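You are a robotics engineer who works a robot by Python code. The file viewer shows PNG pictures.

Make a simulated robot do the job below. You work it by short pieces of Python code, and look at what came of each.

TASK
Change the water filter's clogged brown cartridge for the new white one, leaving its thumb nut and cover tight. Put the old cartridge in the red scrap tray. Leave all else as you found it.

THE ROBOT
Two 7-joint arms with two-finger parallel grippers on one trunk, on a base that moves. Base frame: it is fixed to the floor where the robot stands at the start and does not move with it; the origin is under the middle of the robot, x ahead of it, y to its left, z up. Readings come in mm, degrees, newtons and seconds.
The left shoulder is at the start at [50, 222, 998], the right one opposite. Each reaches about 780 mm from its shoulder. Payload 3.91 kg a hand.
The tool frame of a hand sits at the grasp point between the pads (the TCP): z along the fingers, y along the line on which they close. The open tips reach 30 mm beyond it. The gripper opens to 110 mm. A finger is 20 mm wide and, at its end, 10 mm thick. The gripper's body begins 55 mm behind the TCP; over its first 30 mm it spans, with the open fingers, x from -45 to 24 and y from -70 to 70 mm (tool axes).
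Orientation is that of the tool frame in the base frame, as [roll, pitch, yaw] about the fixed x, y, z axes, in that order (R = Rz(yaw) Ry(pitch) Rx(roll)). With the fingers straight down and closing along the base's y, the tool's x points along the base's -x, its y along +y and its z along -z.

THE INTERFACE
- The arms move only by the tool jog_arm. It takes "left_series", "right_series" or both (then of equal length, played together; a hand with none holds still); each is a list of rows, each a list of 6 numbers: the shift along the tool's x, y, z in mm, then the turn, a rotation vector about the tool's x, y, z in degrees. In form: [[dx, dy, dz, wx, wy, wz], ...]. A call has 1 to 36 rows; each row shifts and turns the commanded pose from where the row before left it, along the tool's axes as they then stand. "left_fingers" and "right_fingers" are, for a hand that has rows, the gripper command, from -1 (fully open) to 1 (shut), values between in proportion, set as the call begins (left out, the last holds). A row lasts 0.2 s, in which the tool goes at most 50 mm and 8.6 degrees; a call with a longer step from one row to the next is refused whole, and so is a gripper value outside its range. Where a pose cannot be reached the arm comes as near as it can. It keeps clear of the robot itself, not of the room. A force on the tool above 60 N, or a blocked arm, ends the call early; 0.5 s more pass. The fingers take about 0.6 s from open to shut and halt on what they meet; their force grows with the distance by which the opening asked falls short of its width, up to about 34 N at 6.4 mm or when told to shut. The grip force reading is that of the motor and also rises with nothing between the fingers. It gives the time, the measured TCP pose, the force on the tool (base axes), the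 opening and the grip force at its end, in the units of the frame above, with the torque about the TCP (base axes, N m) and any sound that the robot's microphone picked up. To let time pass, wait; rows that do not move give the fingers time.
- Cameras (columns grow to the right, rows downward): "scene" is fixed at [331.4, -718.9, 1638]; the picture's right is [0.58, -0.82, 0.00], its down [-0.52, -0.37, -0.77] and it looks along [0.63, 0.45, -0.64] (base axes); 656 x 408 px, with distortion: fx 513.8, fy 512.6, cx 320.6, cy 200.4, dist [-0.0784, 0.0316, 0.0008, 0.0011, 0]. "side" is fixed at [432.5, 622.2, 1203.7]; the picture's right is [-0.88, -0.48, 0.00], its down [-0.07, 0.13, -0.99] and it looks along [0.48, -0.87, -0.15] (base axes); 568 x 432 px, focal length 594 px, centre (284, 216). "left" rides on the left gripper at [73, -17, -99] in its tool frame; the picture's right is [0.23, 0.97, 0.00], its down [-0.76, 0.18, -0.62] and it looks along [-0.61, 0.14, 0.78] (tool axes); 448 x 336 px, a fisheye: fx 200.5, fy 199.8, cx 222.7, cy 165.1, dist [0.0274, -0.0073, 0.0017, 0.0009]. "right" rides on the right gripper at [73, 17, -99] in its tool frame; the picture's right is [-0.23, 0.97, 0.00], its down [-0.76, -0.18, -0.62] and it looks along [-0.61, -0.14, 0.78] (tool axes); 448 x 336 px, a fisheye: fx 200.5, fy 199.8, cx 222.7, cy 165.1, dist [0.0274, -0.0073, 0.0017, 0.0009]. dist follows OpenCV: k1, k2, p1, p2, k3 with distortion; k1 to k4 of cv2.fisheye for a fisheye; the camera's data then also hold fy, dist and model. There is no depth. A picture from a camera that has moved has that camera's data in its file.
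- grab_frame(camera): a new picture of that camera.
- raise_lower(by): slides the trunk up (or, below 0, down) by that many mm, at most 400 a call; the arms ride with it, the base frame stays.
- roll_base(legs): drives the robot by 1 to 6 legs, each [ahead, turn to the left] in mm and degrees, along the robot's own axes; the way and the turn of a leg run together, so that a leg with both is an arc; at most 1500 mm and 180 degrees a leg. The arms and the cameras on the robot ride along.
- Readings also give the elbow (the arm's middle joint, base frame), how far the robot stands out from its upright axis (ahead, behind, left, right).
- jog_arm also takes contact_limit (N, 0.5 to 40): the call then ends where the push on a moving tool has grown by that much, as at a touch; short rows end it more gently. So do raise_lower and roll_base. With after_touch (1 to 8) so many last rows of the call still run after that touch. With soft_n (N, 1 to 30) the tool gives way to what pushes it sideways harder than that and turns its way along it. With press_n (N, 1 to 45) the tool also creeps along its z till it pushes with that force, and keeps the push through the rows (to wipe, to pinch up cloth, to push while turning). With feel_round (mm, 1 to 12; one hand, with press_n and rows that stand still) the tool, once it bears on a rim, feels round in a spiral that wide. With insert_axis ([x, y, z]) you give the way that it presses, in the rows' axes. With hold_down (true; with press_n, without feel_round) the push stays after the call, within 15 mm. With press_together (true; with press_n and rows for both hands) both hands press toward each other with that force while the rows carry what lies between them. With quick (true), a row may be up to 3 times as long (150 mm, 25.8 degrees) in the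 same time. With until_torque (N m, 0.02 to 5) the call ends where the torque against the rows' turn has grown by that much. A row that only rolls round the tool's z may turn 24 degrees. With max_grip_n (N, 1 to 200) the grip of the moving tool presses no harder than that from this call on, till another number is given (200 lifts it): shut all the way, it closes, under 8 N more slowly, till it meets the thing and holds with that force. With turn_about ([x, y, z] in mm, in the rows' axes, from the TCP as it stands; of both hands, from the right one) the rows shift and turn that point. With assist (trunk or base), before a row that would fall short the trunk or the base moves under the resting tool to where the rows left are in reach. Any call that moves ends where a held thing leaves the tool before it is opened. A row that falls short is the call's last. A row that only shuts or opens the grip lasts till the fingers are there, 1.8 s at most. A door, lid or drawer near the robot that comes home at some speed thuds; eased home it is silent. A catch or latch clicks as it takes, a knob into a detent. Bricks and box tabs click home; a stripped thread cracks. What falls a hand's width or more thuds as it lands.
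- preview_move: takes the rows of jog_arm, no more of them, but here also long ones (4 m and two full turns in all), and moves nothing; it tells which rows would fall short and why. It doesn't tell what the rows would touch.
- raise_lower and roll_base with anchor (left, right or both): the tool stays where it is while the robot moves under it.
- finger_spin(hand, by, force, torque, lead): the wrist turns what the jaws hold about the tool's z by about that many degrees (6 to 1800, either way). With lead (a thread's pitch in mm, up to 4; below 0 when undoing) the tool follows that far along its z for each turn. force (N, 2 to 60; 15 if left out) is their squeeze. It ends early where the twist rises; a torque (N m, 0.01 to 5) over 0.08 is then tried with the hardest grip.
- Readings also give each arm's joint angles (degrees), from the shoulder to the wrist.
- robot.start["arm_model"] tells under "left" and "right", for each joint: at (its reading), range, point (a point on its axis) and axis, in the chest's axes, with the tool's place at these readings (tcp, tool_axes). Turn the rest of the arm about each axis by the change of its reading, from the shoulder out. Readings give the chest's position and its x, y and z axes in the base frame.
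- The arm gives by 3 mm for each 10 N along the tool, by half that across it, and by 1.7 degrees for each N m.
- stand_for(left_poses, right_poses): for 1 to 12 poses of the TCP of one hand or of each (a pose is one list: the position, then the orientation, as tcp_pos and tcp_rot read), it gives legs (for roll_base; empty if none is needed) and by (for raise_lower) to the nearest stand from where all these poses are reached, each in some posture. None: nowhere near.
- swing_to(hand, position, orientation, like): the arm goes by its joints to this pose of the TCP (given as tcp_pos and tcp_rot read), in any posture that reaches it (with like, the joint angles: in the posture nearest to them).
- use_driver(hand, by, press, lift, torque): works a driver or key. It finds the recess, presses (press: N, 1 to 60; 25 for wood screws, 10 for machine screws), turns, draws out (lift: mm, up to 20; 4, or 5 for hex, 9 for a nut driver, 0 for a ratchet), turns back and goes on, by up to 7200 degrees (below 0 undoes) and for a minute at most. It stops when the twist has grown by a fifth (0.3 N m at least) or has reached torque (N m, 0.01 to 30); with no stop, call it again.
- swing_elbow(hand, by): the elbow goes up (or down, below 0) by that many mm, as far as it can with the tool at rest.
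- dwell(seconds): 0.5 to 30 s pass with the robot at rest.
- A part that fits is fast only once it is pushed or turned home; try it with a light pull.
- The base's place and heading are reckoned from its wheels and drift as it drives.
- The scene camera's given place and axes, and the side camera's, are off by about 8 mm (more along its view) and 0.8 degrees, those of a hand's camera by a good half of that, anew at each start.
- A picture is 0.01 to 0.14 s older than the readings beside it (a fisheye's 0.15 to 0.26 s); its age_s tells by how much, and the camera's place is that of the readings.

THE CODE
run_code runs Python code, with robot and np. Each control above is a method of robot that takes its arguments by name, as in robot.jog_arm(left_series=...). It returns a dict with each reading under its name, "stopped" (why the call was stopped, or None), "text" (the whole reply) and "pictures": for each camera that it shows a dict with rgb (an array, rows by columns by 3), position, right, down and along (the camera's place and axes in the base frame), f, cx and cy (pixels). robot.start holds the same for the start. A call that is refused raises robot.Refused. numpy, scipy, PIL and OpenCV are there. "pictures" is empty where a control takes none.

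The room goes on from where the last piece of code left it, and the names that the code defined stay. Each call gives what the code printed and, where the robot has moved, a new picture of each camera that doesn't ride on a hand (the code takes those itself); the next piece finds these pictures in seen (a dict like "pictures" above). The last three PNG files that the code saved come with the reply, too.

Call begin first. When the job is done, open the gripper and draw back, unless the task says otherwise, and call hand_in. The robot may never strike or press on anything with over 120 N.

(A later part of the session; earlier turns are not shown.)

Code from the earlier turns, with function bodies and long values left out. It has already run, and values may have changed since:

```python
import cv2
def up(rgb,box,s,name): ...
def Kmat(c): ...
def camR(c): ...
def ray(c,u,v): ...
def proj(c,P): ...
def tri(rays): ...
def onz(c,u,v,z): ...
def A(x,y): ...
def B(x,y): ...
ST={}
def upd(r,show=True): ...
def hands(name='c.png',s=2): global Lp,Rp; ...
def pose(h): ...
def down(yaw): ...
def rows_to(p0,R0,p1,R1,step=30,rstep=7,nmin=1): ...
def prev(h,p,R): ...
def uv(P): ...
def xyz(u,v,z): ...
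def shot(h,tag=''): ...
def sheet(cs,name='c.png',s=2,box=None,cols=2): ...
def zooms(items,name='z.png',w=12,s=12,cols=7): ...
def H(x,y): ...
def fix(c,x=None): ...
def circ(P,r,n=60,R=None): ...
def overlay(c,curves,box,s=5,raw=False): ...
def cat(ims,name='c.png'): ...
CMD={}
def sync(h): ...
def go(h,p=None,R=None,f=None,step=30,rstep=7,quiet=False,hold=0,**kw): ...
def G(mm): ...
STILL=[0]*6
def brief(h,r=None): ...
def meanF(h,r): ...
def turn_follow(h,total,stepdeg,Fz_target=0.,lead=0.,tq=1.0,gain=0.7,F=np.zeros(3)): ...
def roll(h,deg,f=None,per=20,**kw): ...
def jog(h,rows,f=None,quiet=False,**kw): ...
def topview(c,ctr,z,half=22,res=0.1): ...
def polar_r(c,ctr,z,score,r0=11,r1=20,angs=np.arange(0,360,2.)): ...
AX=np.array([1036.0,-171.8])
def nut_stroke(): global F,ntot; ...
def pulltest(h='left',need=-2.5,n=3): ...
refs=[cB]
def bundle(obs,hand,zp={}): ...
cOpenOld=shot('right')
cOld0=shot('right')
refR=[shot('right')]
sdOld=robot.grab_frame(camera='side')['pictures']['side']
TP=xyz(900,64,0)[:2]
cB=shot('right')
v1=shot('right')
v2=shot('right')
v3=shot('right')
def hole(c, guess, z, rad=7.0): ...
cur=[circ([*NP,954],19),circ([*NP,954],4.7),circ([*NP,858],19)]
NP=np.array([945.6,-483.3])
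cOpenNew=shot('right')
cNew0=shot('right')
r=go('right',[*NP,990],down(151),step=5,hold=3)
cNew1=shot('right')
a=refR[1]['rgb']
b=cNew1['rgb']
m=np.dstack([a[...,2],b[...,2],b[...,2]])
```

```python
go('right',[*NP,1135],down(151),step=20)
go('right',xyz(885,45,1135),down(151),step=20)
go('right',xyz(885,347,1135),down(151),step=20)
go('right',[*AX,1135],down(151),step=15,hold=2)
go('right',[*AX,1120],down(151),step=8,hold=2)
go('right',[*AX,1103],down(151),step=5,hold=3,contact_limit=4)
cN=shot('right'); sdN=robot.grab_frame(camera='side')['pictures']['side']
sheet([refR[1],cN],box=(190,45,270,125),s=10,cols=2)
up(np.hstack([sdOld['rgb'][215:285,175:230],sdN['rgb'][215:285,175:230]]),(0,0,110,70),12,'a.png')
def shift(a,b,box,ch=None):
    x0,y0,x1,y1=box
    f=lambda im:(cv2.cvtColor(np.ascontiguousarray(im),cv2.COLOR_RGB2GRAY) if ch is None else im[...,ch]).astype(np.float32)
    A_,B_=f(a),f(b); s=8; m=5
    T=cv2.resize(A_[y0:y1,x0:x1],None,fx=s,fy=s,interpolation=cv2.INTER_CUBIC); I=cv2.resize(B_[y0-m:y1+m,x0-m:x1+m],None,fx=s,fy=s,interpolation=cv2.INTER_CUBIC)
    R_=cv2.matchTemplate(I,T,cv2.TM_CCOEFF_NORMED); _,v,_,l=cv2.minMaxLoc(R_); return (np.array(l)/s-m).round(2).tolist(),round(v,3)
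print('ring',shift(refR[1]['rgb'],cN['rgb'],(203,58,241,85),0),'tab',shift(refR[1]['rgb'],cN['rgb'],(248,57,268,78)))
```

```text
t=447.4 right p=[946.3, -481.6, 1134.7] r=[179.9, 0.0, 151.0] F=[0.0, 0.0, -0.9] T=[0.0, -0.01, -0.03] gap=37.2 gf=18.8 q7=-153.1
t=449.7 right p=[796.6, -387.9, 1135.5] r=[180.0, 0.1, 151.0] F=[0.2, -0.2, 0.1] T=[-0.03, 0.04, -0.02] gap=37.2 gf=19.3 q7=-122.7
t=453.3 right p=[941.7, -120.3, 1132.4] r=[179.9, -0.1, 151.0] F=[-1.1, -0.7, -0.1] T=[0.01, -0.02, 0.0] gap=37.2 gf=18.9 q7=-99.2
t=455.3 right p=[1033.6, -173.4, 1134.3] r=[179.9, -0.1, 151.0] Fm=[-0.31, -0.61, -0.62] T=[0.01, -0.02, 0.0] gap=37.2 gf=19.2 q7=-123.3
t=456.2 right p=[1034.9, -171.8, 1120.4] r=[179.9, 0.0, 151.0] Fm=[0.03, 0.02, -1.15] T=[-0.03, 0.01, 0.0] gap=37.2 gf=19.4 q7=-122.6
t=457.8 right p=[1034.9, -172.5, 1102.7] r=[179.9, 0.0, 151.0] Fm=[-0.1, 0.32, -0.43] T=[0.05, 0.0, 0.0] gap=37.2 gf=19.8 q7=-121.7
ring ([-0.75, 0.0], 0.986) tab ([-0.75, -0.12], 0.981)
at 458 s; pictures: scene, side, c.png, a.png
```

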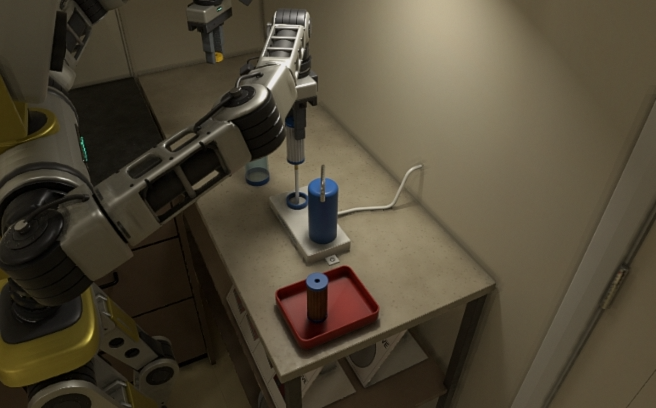

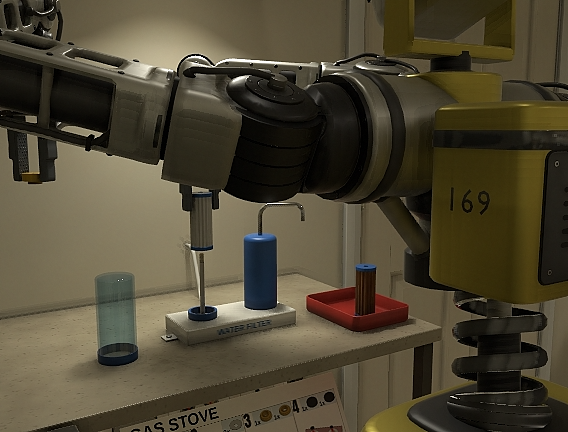

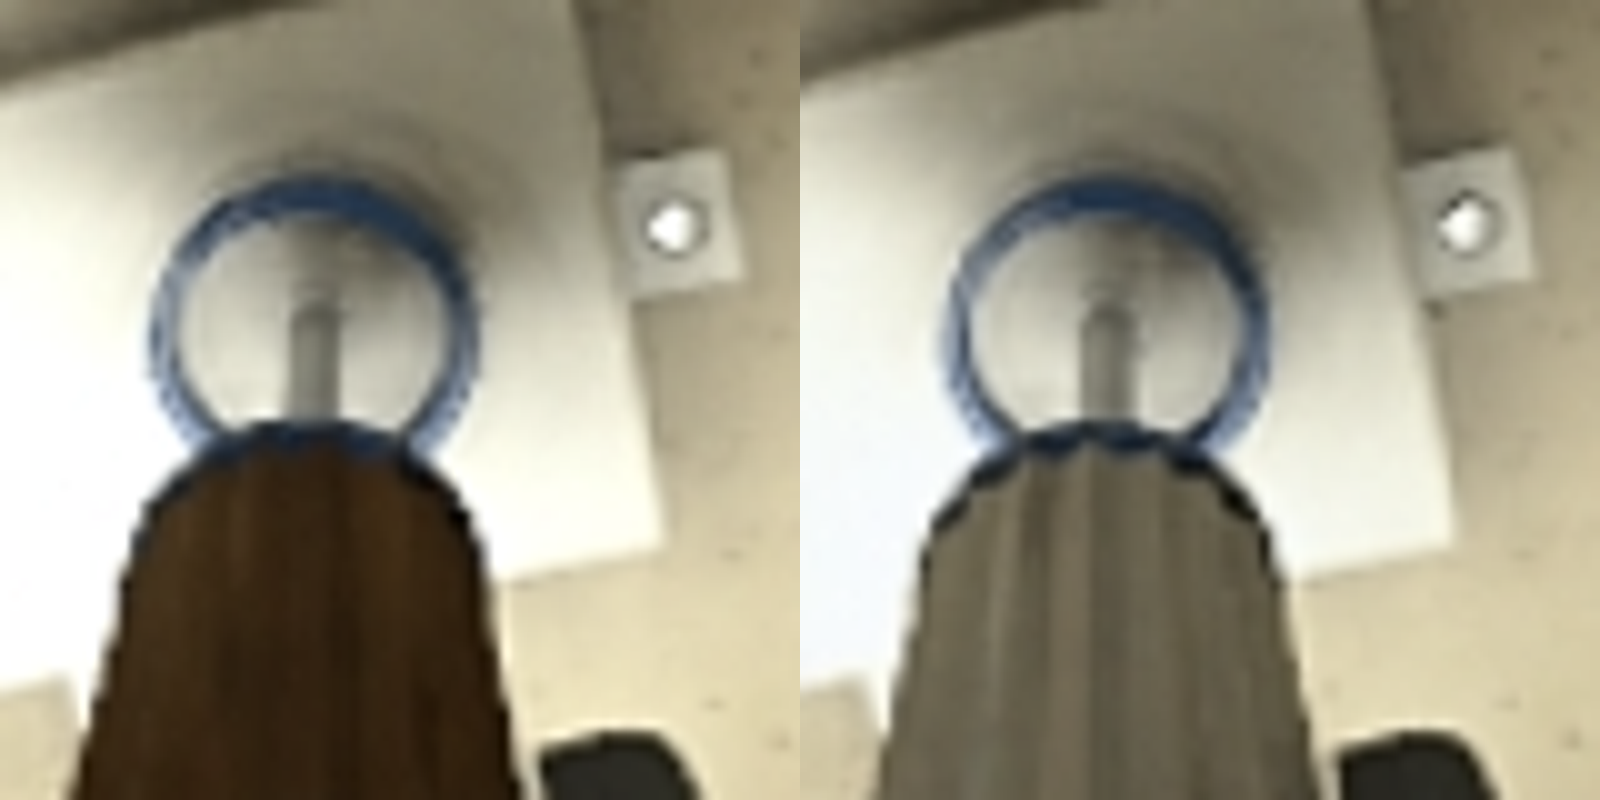

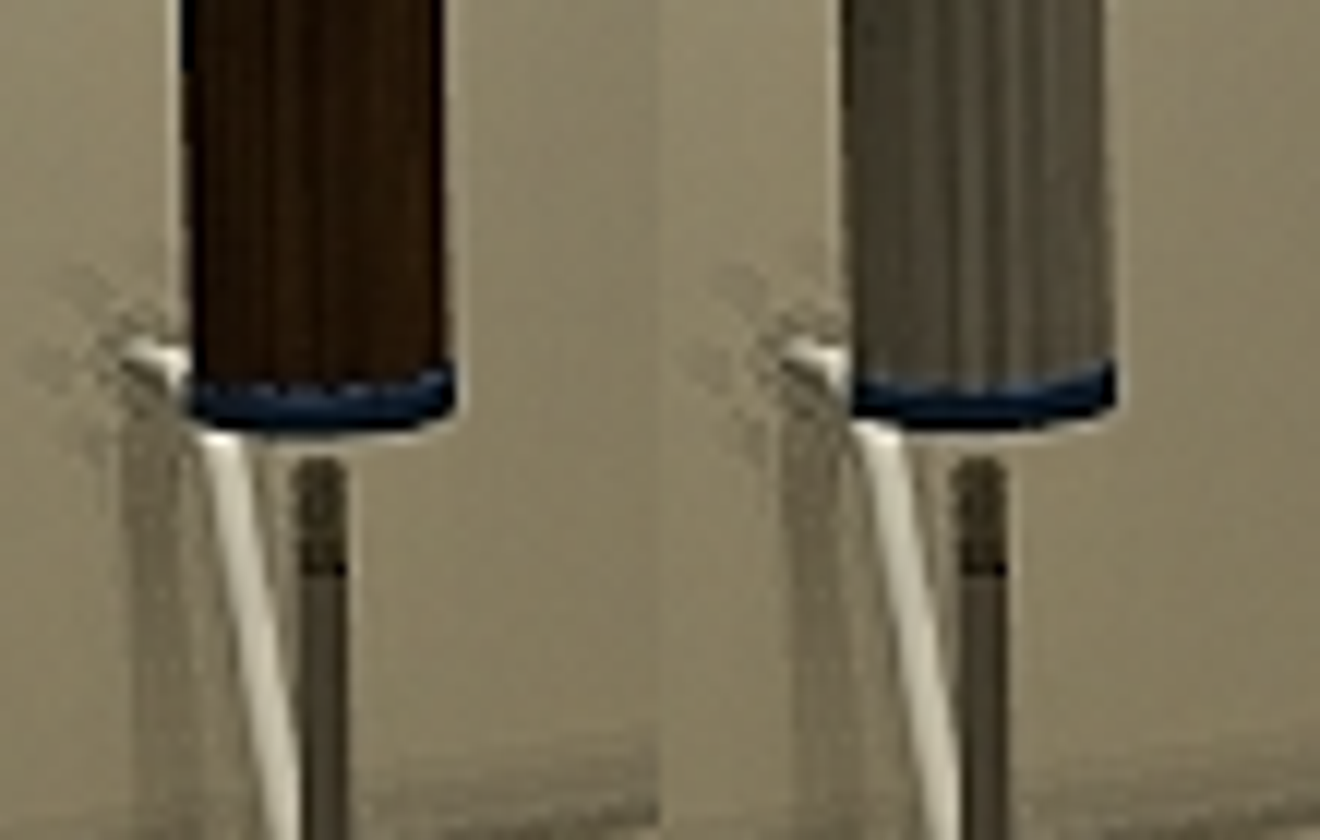

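```python
r=go('right',[*AX,1085],down(151),step=2,contact_limit=3,hold=3)
if not r['stopped']:
    r=go('right',[*AX,1005],down(151),step=4,contact_limit=4,hold=3)
if not r['stopped']:
    r=go('right',[*AX,976],down(151),step=1.5,contact_limit=4,hold=3)
cB=shot('right'); brief('right')
sheet([cOld0,cB],box=(150,50,300,220),s=5,cols=2)
up(robot.grab_frame(camera='side')['pictures']['side']['rgb'],(150,170,290,350),5,'a.png')
```

```text
t=460.9 right p=[1036.5, -173.0, 1084.0] r=[179.8, -0.1, 151.0] Fm=[0.15, 0.58, -0.16] T=[0.05, -0.01, 0.02] gap=37.2 gf=19.1 q7=-121.1
t=462.1 right p=[1035.7, -172.1, 1077.7] r=[179.9, 0.0, 151.0] F=[-0.2, -0.7, 1.5] T=[-0.02, 0.0, -0.01] gap=37.2 gf=19.1 q7=-120.9 | stopped in row 3 (right hand): the force on the tool changed by as much as was asked; the commanded pose now lies on the row's line, as far along as the tool got
t=462.6 right p=[1035.8, -172.1, 1077.7] r=[179.9, 0.0, 151.0] F=[0.2, 0.5, 0.3] T=[0.0, -0.02, -0.01] gap=37.2 gf=19.3 q7=-120.9
at 463 s; pictures: scene, side, c.png, a.png
```

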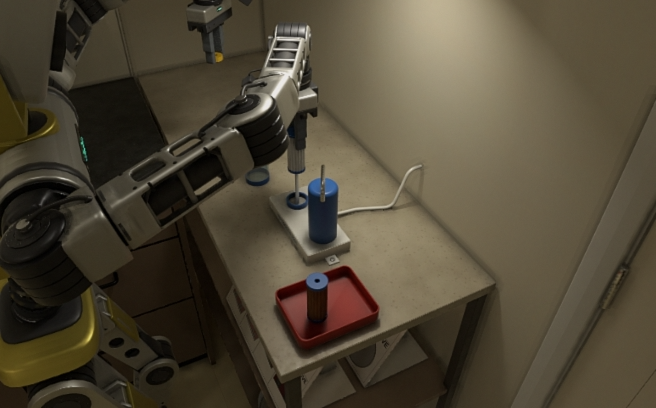

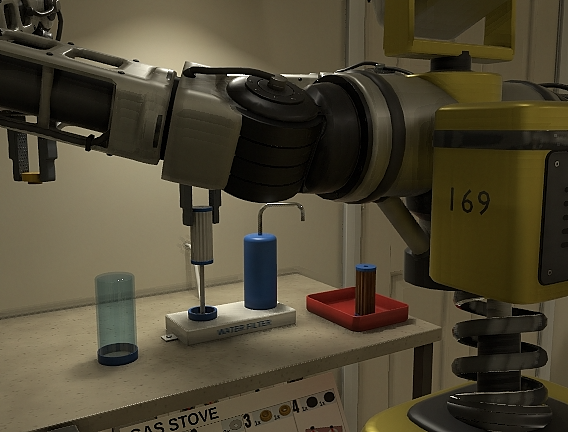

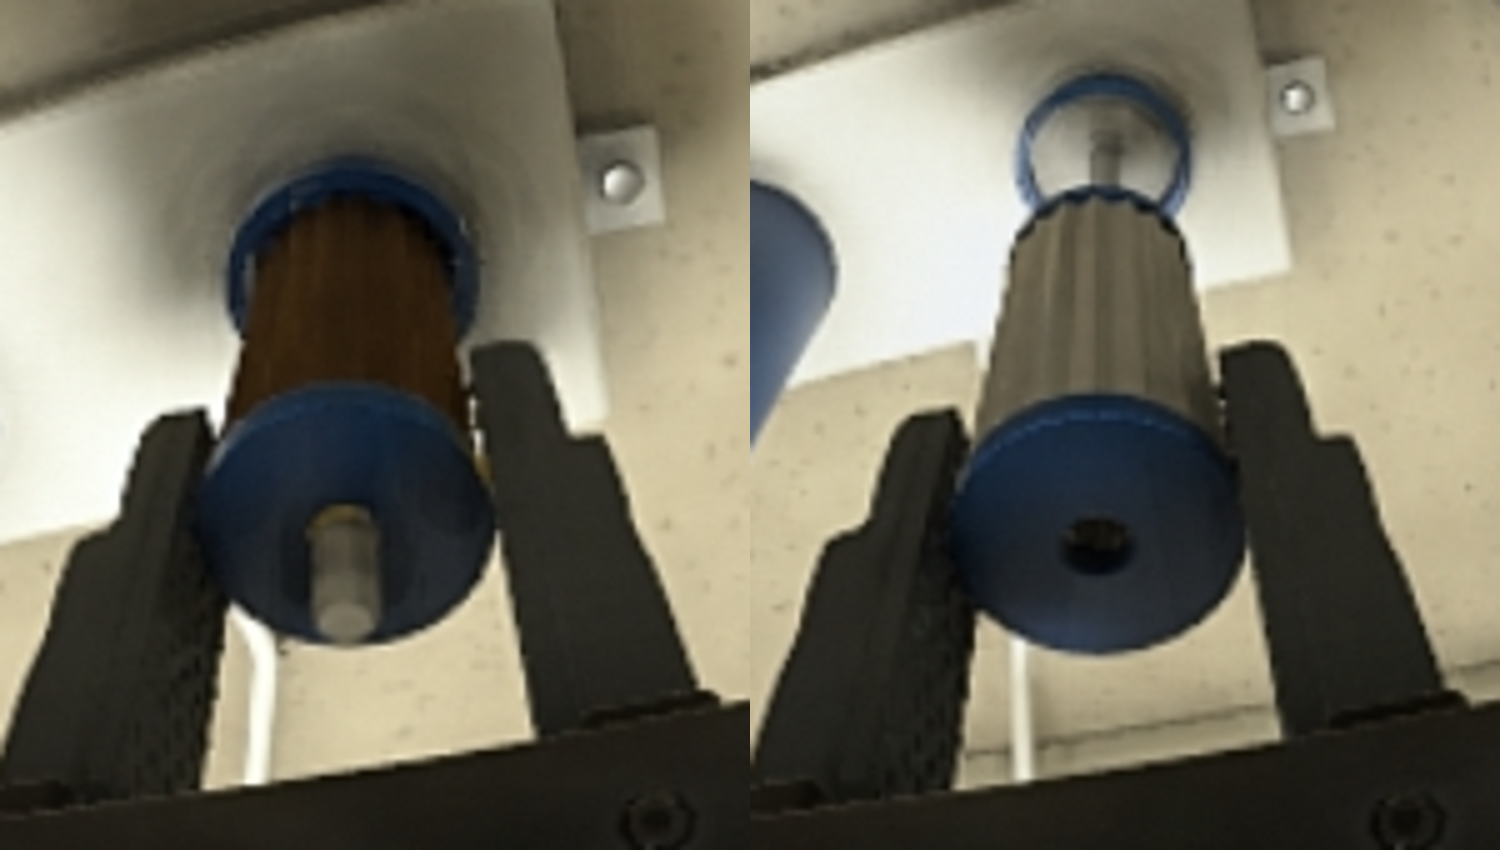

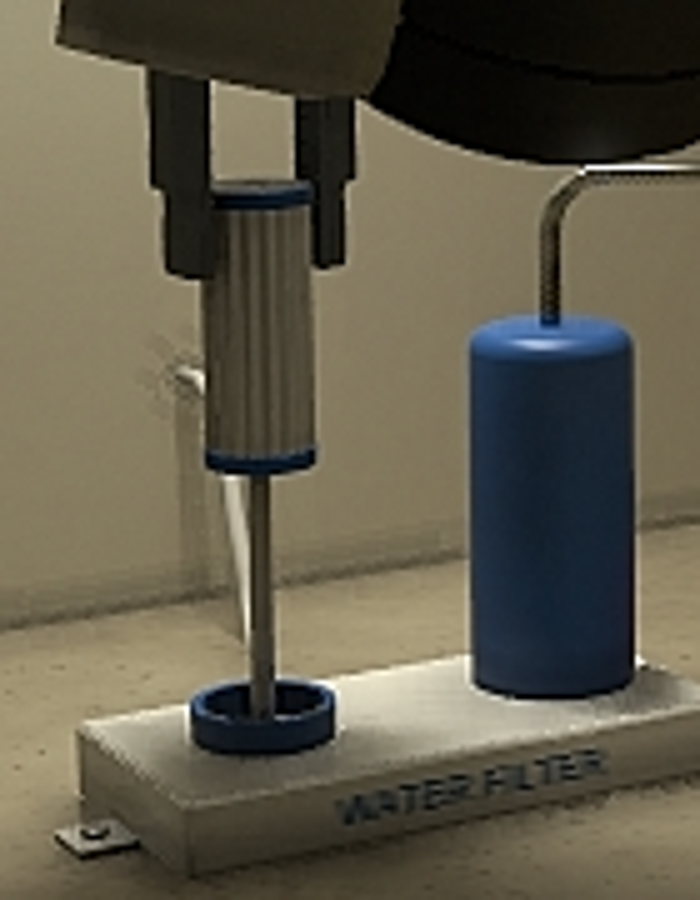

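```python
r=jog('right',[[0,0,-3,0,0,0]]+[STILL]*5)
for axn in(0,1):
    for d in(1,1,-3,-1,2):
        row=[0]*6; row[axn]=d*0.75
        r=jog('right',[row]+[STILL]*5,quiet=True)
        Rt=CMD['right'][1]
        print('xy'[axn],d*0.75,Rt.inv().apply(meanF('right',r)).round(2).tolist(),Rt.inv().apply(ST['right_ft_torque']).round(2).tolist(),ST['right_tcp_pos'])
```

```text
t=463.8 right p=[1036.9, -171.9, 1082.3] r=[179.9, 0.0, 151.0] Fm=[0.1, -0.11, -0.64] T=[-0.01, 0.01, 0.05] gap=37.2 gf=19.1 q7=-121.1
x 0.75 [-0.11, 0.03, 0.76] [-0.01, -0.03, -0.02] [1034.7, -171.2, 1082.1]
x 0.75 [-0.39, -0.29, 0.72] [-0.02, -0.04, 0.01] [1034.7, -171.3, 1081.5]
x -2.25 [0.73, 0.62, 0.21] [-0.11, 0.05, 0.01] [1037.4, -173.1, 1081.9]
x -0.75 [0.39, 0.3, 0.36] [-0.02, 0.07, -0.02] [1037.1, -173.1, 1081.1]
x 1.5 [0.1, -0.05, 0.53] [-0.0, -0.02, -0.0] [1036.5, -171.7, 1080.9]
y 0.75 [-0.01, 0.18, 0.58] [0.0, 0.01, 0.01] [1037.7, -172.1, 1081.7]
y 0.75 [0.19, -0.06, 0.47] [0.02, 0.02, 0.01] [1036.3, -170.8, 1081.3]
y -2.25 [-0.07, 0.54, 0.77] [-0.02, -0.04, 0.02] [1035.8, -173.0, 1084.3]
y -0.75 [0.34, 2.2, 0.28] [-0.26, -0.01, -0.02] [1035.8, -173.4, 1084.1]
y 1.5 [-0.12, 1.18, 0.61] [-0.06, 0.01, 0.02] [1036.1, -173.1, 1083.9]
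at 477 s; pictures: scene, side
```

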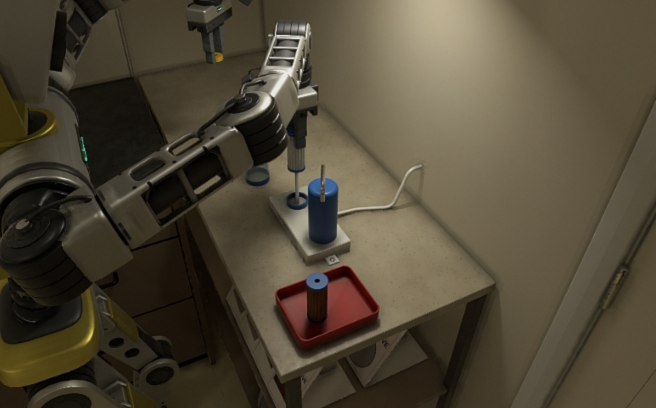

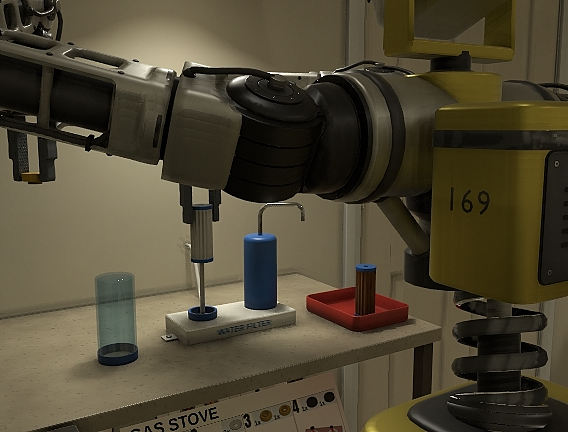

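```python
r=jog('right',[[0,1.1,0,0,0,0]]+[STILL]*4)
p=CMD['right'][0].copy(); print(p)
r=jog('right',[[0,0,1.5,0,0,0]]*10+[STILL]*3,contact_limit=5)
for i in range(4):
    if r['stopped']: break
    r=jog('right',[[0,0,3,0,0,0]]*6+[STILL]*3,contact_limit=5)
cB=shot('right'); brief('right')
sheet([cOld0,cB],box=(150,50,300,220),s=5,cols=2)
up(robot.grab_frame(camera='side')['pictures']['side']['rgb'],(150,170,290,350),5,'a.png')
```

```text
t=477.9 right p=[1035.9, -170.9, 1081.7] r=[-179.8, -0.1, 151.0] Fm=[-0.07, -0.1, -0.68] T=[0.01, -0.02, 0.0] gap=37.2 gf=19.1 q7=-121.3
[1036.7 -171.2 1081.8]
t=480.7 right p=[1036.1, -170.5, 1066.1] r=[-179.8, -0.1, 150.9] Fm=[0.1, -0.31, -0.52] T=[-0.01, -0.01, 0.0] gap=37.2 gf=18.9 q7=-120.9
t=482.7 right p=[1036.4, -172.1, 1048.6] r=[-179.9, -0.1, 150.9] Fm=[-0.38, 0.17, -0.78] T=[0.02, 0.0, 0.0] gap=37.2 gf=18.9 q7=-120.4
t=484.7 right p=[1037.2, -170.7, 1030.0] r=[-179.9, -0.1, 150.9] Fm=[0.3, -0.28, -0.48] T=[0.01, 0.0, 0.0] gap=37.2 gf=19.2 q7=-120.0
t=486.7 right p=[1035.5, -170.9, 1013.3] r=[-179.9, -0.1, 150.9] Fm=[0.45, -0.15, -0.77] T=[-0.04, -0.02, -0.01] gap=37.2 gf=19.4 q7=-119.7
t=488.7 right p=[1036.2, -171.0, 994.5] r=[-179.9, -0.1, 150.9] Fm=[-0.05, -0.22, -0.52] T=[-0.03, 0.04, 0.02] gap=37.2 gf=18.8 q7=-119.9
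t=489.2 right p=[1036.2, -171.0, 994.7] r=[-179.9, -0.1, 150.9] F=[-0.4, -0.4, -1.3] T=[0.0, 0.0, 0.02] gap=37.2 gf=19.4 q7=-119.9
at 489 s; pictures: scene, side, c.png, a.png
```

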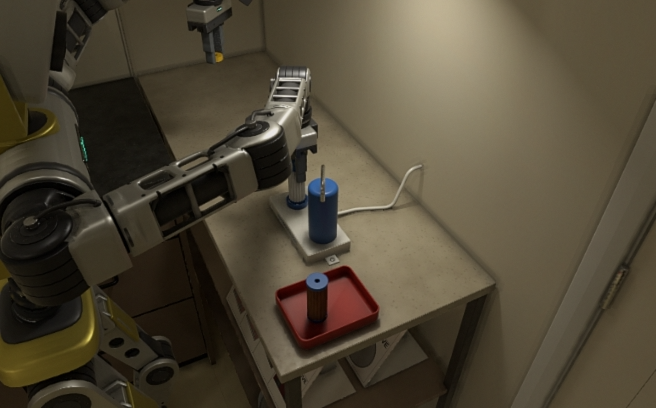

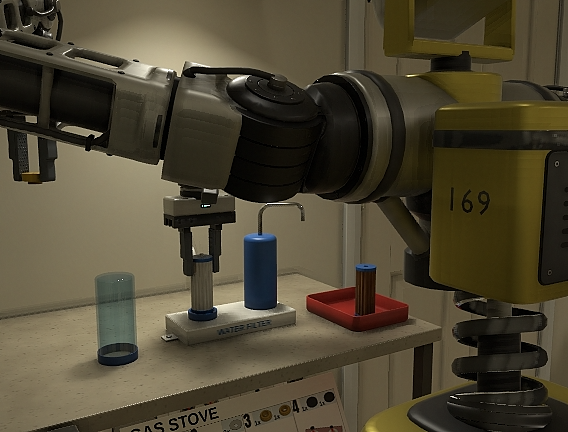

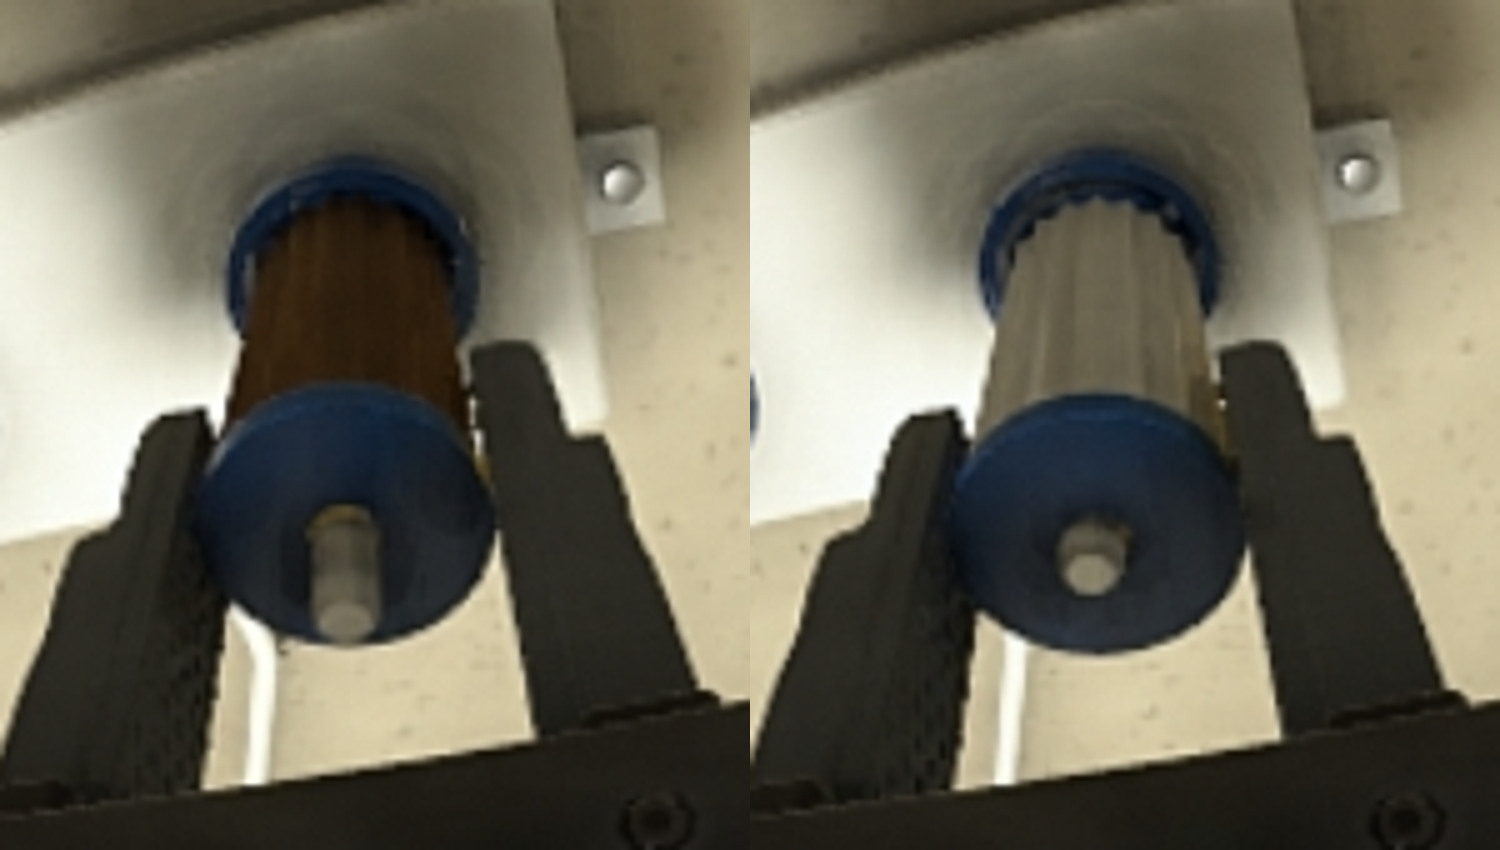

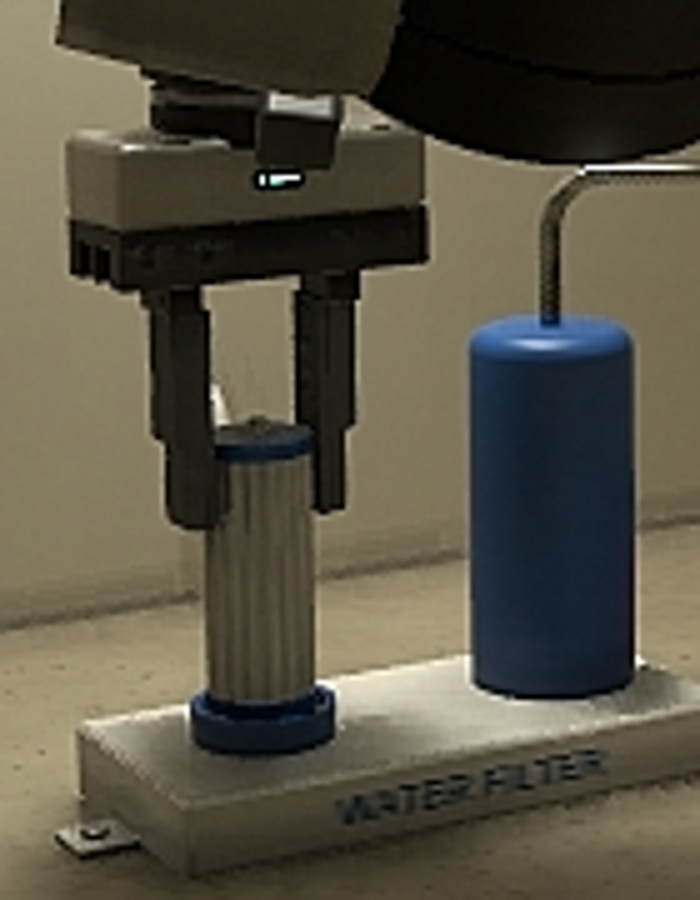

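```python
r=jog('right',[[0,0,1,0,0,0]]*17+[STILL]*3,contact_limit=5)
assert r['stopped']
if ST['right_tcp_pos'][2]<986.5:
    jog('right',[STILL]*4,f=G(60))
cB=shot('right'); brief('right')
sheet([cOpenOld,cB],box=(150,50,300,220),s=5,cols=2)
up(robot.grab_frame(camera='side')['pictures']['side']['rgb'],(150,170,290,350),5,'a.png')
```

```text
t=492.6 right p=[1036.7, -171.9, 983.2] r=[-179.9, -0.1, 150.9] F=[0.5, -0.1, 0.3] T=[0.03, -0.03, -0.01] gap=37.2 gf=19.5 q7=-120.1 | stopped in row 14 (right hand): the force on the tool changed by as much as was asked; the commanded pose now lies on the row's line, as far along as the tool got
t=493.8 right p=[1036.8, -172.0, 983.2] r=[-179.9, -0.1, 150.9] Fm=[-0.06, 0.09, -0.03] T=[0.0, -0.03, -0.04] gap=59.8 gf=0.1 q7=-120.1
t=494.3 right p=[1036.8, -172.0, 983.3] r=[-179.9, -0.1, 150.9] F=[0.2, 0.3, -0.4] T=[0.02, -0.01, -0.02] gap=59.8 gf=0.0 q7=-120.1
at 494 s; pictures: scene, side, c.png, a.png
```

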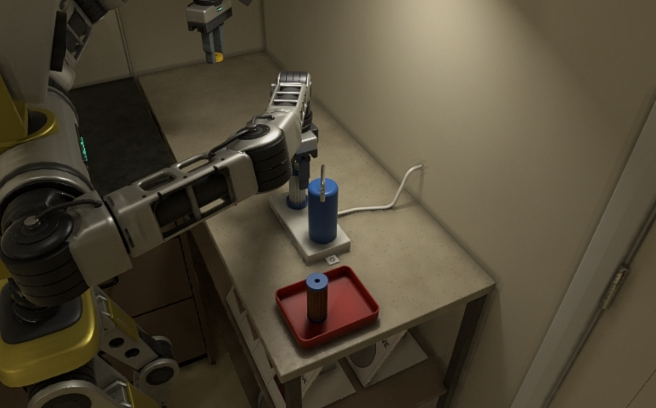

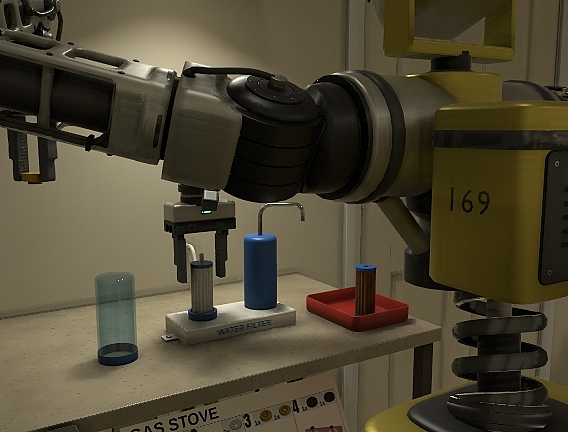

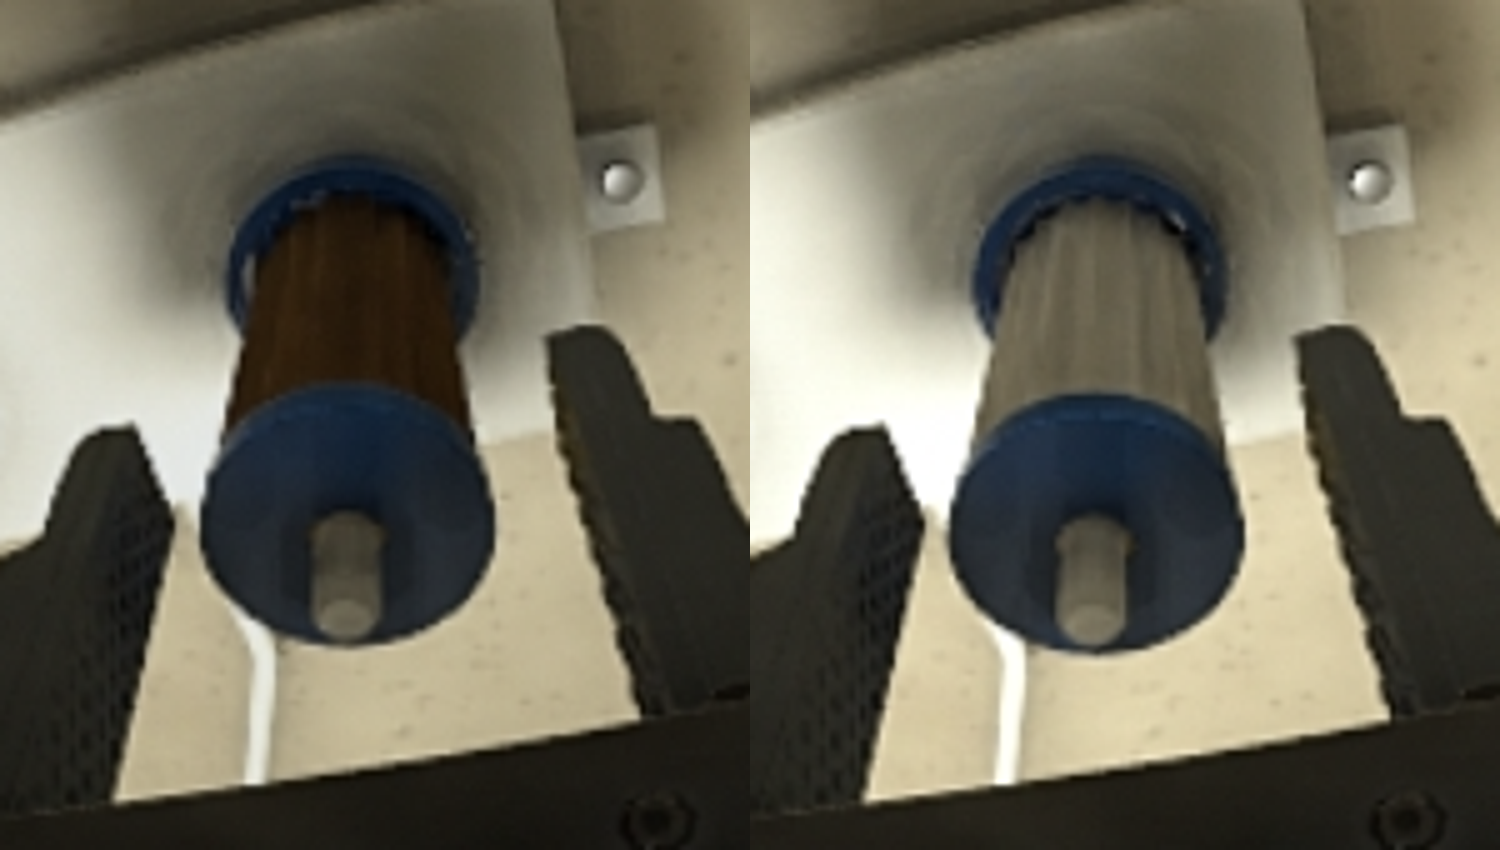

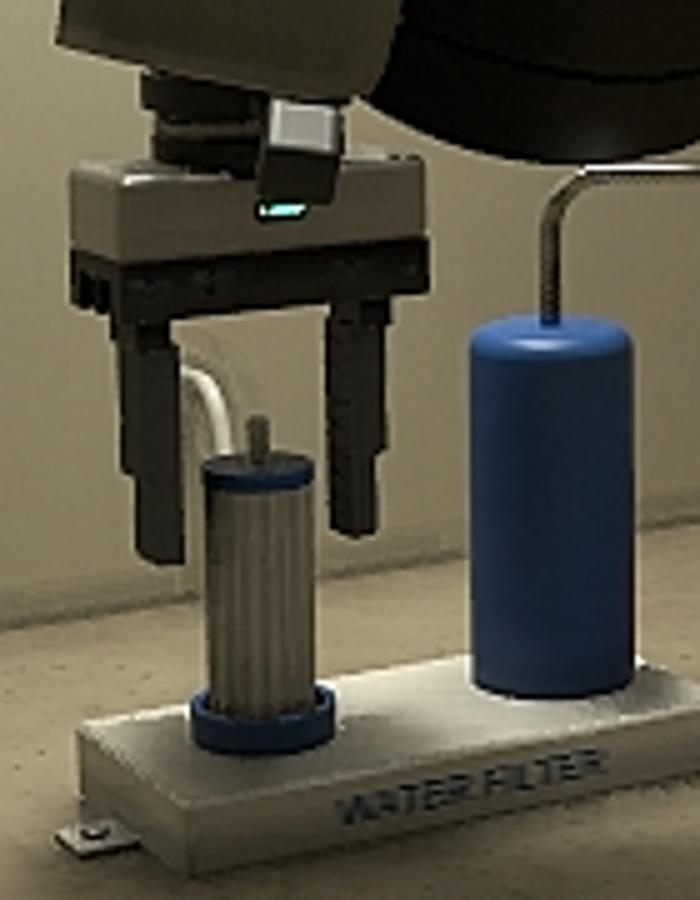

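```python
go('right',[*AX,1040],down(151),step=8,quiet=True)
go('right',[*AX,1140],down(151),step=25,quiet=True)
go('right',xyz(880,300,1170),down(151),step=25,quiet=True)
go('right',xyz(820,20,1200),down(151),step=25)
go('left',[1060,-60,1150],down(284),step=20)
go('left',[1036.4,-171.4,1130],down(284),step=20)
go('left',[1036.4,-171.4,1090],down(284),step=15,hold=1)
go('left',refs[3]['cmd'],down(284),step=8,hold=3)
cB=shot('left')
sheet([refs[3],cB],box=(175,55,275,185),s=7,cols=2)
print(shift(refs[3]['rgb'],cB['rgb'],(200,66,246,86),0),shift(refs[3]['rgb'],cB['rgb'],(180,92,200,112)),shift(refs[3]['rgb'],cB['rgb'],(213,103,233,117),0),'nut',shift(refs[3]['rgb'],cB['rgb'],(208,135,240,165),0))
```

```text
t=501.8 right p=[728.3, -376.5, 1198.8] r=[179.7, 0.2, 151.0] F=[0.3, -0.1, 0.2] T=[-0.02, 0.0, 0.03] gap=59.8 gf=0.0 q7=-118.6
t=504.1 left p=[1061.7, -61.8, 1149.8] r=[-179.9, 0.1, -76.1] F=[-0.2, -0.4, -0.6] T=[0.03, 0.02, 0.03] gap=28.9 gf=22.8 q7=3.7
t=505.8 left p=[1037.7, -171.9, 1129.0] r=[-179.9, 0.1, -76.1] F=[-0.3, -0.5, -0.7] T=[-0.03, 0.01, -0.01] gap=28.9 gf=22.7 q7=8.4
t=506.8 left p=[1038.9, -169.6, 1090.1] r=[-179.9, 0.1, -76.1] F=[-0.2, 0.3, 0.0] T=[0.03, -0.04, -0.03] gap=28.9 gf=23.0 q7=9.3
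t=508.3 left p=[1036.8, -171.1, 1062.8] r=[-179.9, 0.1, -76.1] Fm=[-0.12, -0.19, -0.3] T=[0.0, -0.01, 0.03] gap=28.9 gf=22.6 q7=10.1
([0.88, -0.75], 0.89) ([0.62, 0.0], 0.976) ([1.38, 0.0], 0.962) nut ([0.0, 0.0], 0.998)
at 509 s; pictures: scene, side, c.png
```

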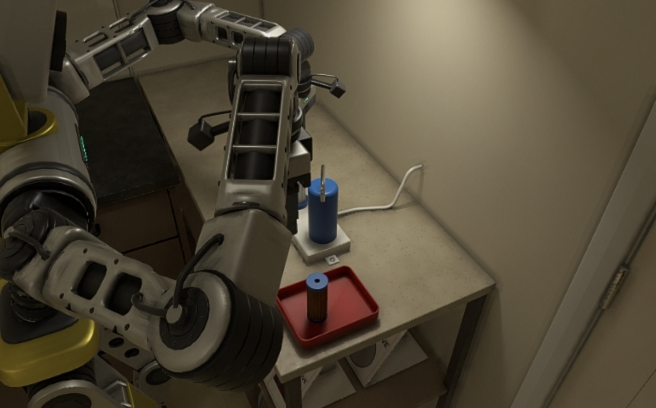

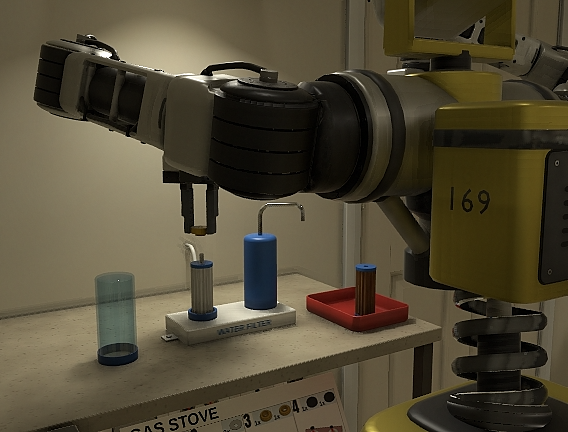

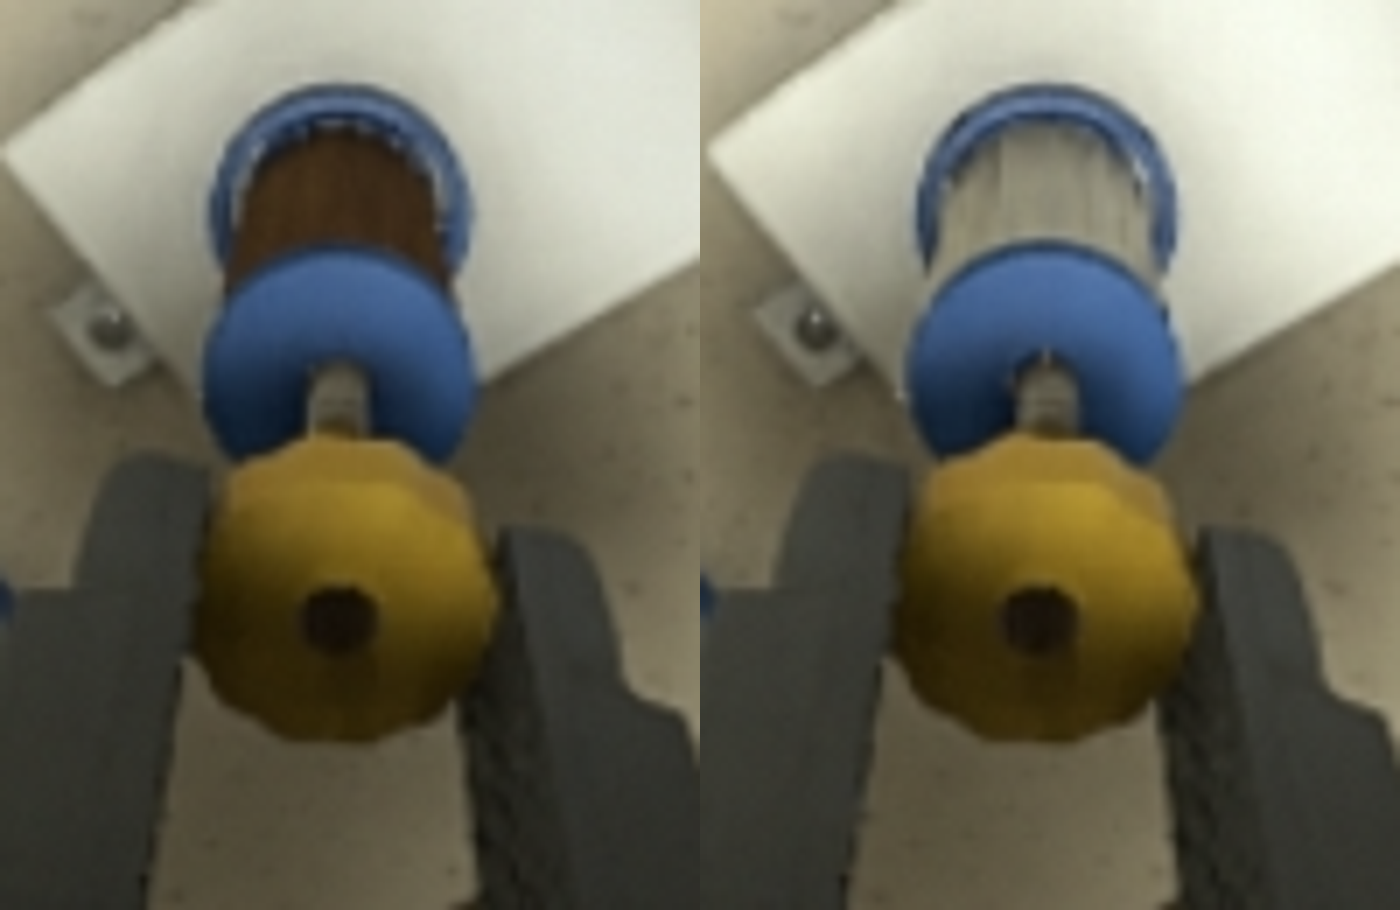

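```python
jog('left',[[0.2,0.9,0,0,0,0]]+[STILL]*3)
cB=shot('left')
print(shift(refs[3]['rgb'],cB['rgb'],(180,92,200,112)),shift(refs[3]['rgb'],cB['rgb'],(213,103,233,117),0))
r=jog('left',[[0,0,5,0,0,0]]*6+[STILL]*3,contact_limit=3)
cB=shot('left')
print(shift(refs[1]['rgb'],cB['rgb'],(176,100,196,120)),shift(refs[1]['rgb'],cB['rgb'],(200,68,246,80),2))
sd3=robot.grab_frame(camera='side')['pictures']['side']
r=jog('left',[[0,0,1,0,0,0]]*15+[STILL]*3,contact_limit=3)
cC=shot('left')
sheet([refs[1],cB,cC],box=(175,55,275,185),s=6,cols=3)
sd4=robot.grab_frame(camera='side')['pictures']['side']
up(np.hstack([s['rgb'][225:285,175:230] for s in(sd3,sd4)]),(0,0,110,60),12,'a.png')
```

```text
t=509.7 left p=[1036.4, -172.4, 1063.1] r=[-179.9, 0.1, -76.1] Fm=[-0.12, -0.15, -0.02] T=[0.01, 0.03, 0.0] gap=28.9 gf=22.4 q7=10.2
([0.0, 0.12], 0.982) ([0.25, 0.12], 0.984)
t=512.2 left p=[1037.1, -172.0, 1032.7] r=[-179.9, 0.1, -76.1] Fm=[-0.2, -0.14, -0.29] T=[0.02, 0.02, 0.01] gap=28.9 gf=22.9 q7=10.7
([-0.12, 0.25], 0.98) ([-0.12, 0.38], 0.977)
t=514.1 left p=[1035.6, -174.3, 1032.9] r=[-179.9, 0.1, -76.1] F=[-0.1, 0.5, -0.1] T=[-0.02, 0.01, -0.06] gap=28.9 gf=22.8 q7=10.9 | stopped in row 5 (left hand): the force on the tool changed by as much as was asked; the commanded pose now lies on the row's line, as far along as the tool got
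at 515 s; pictures: scene, side, c.png, a.png
```

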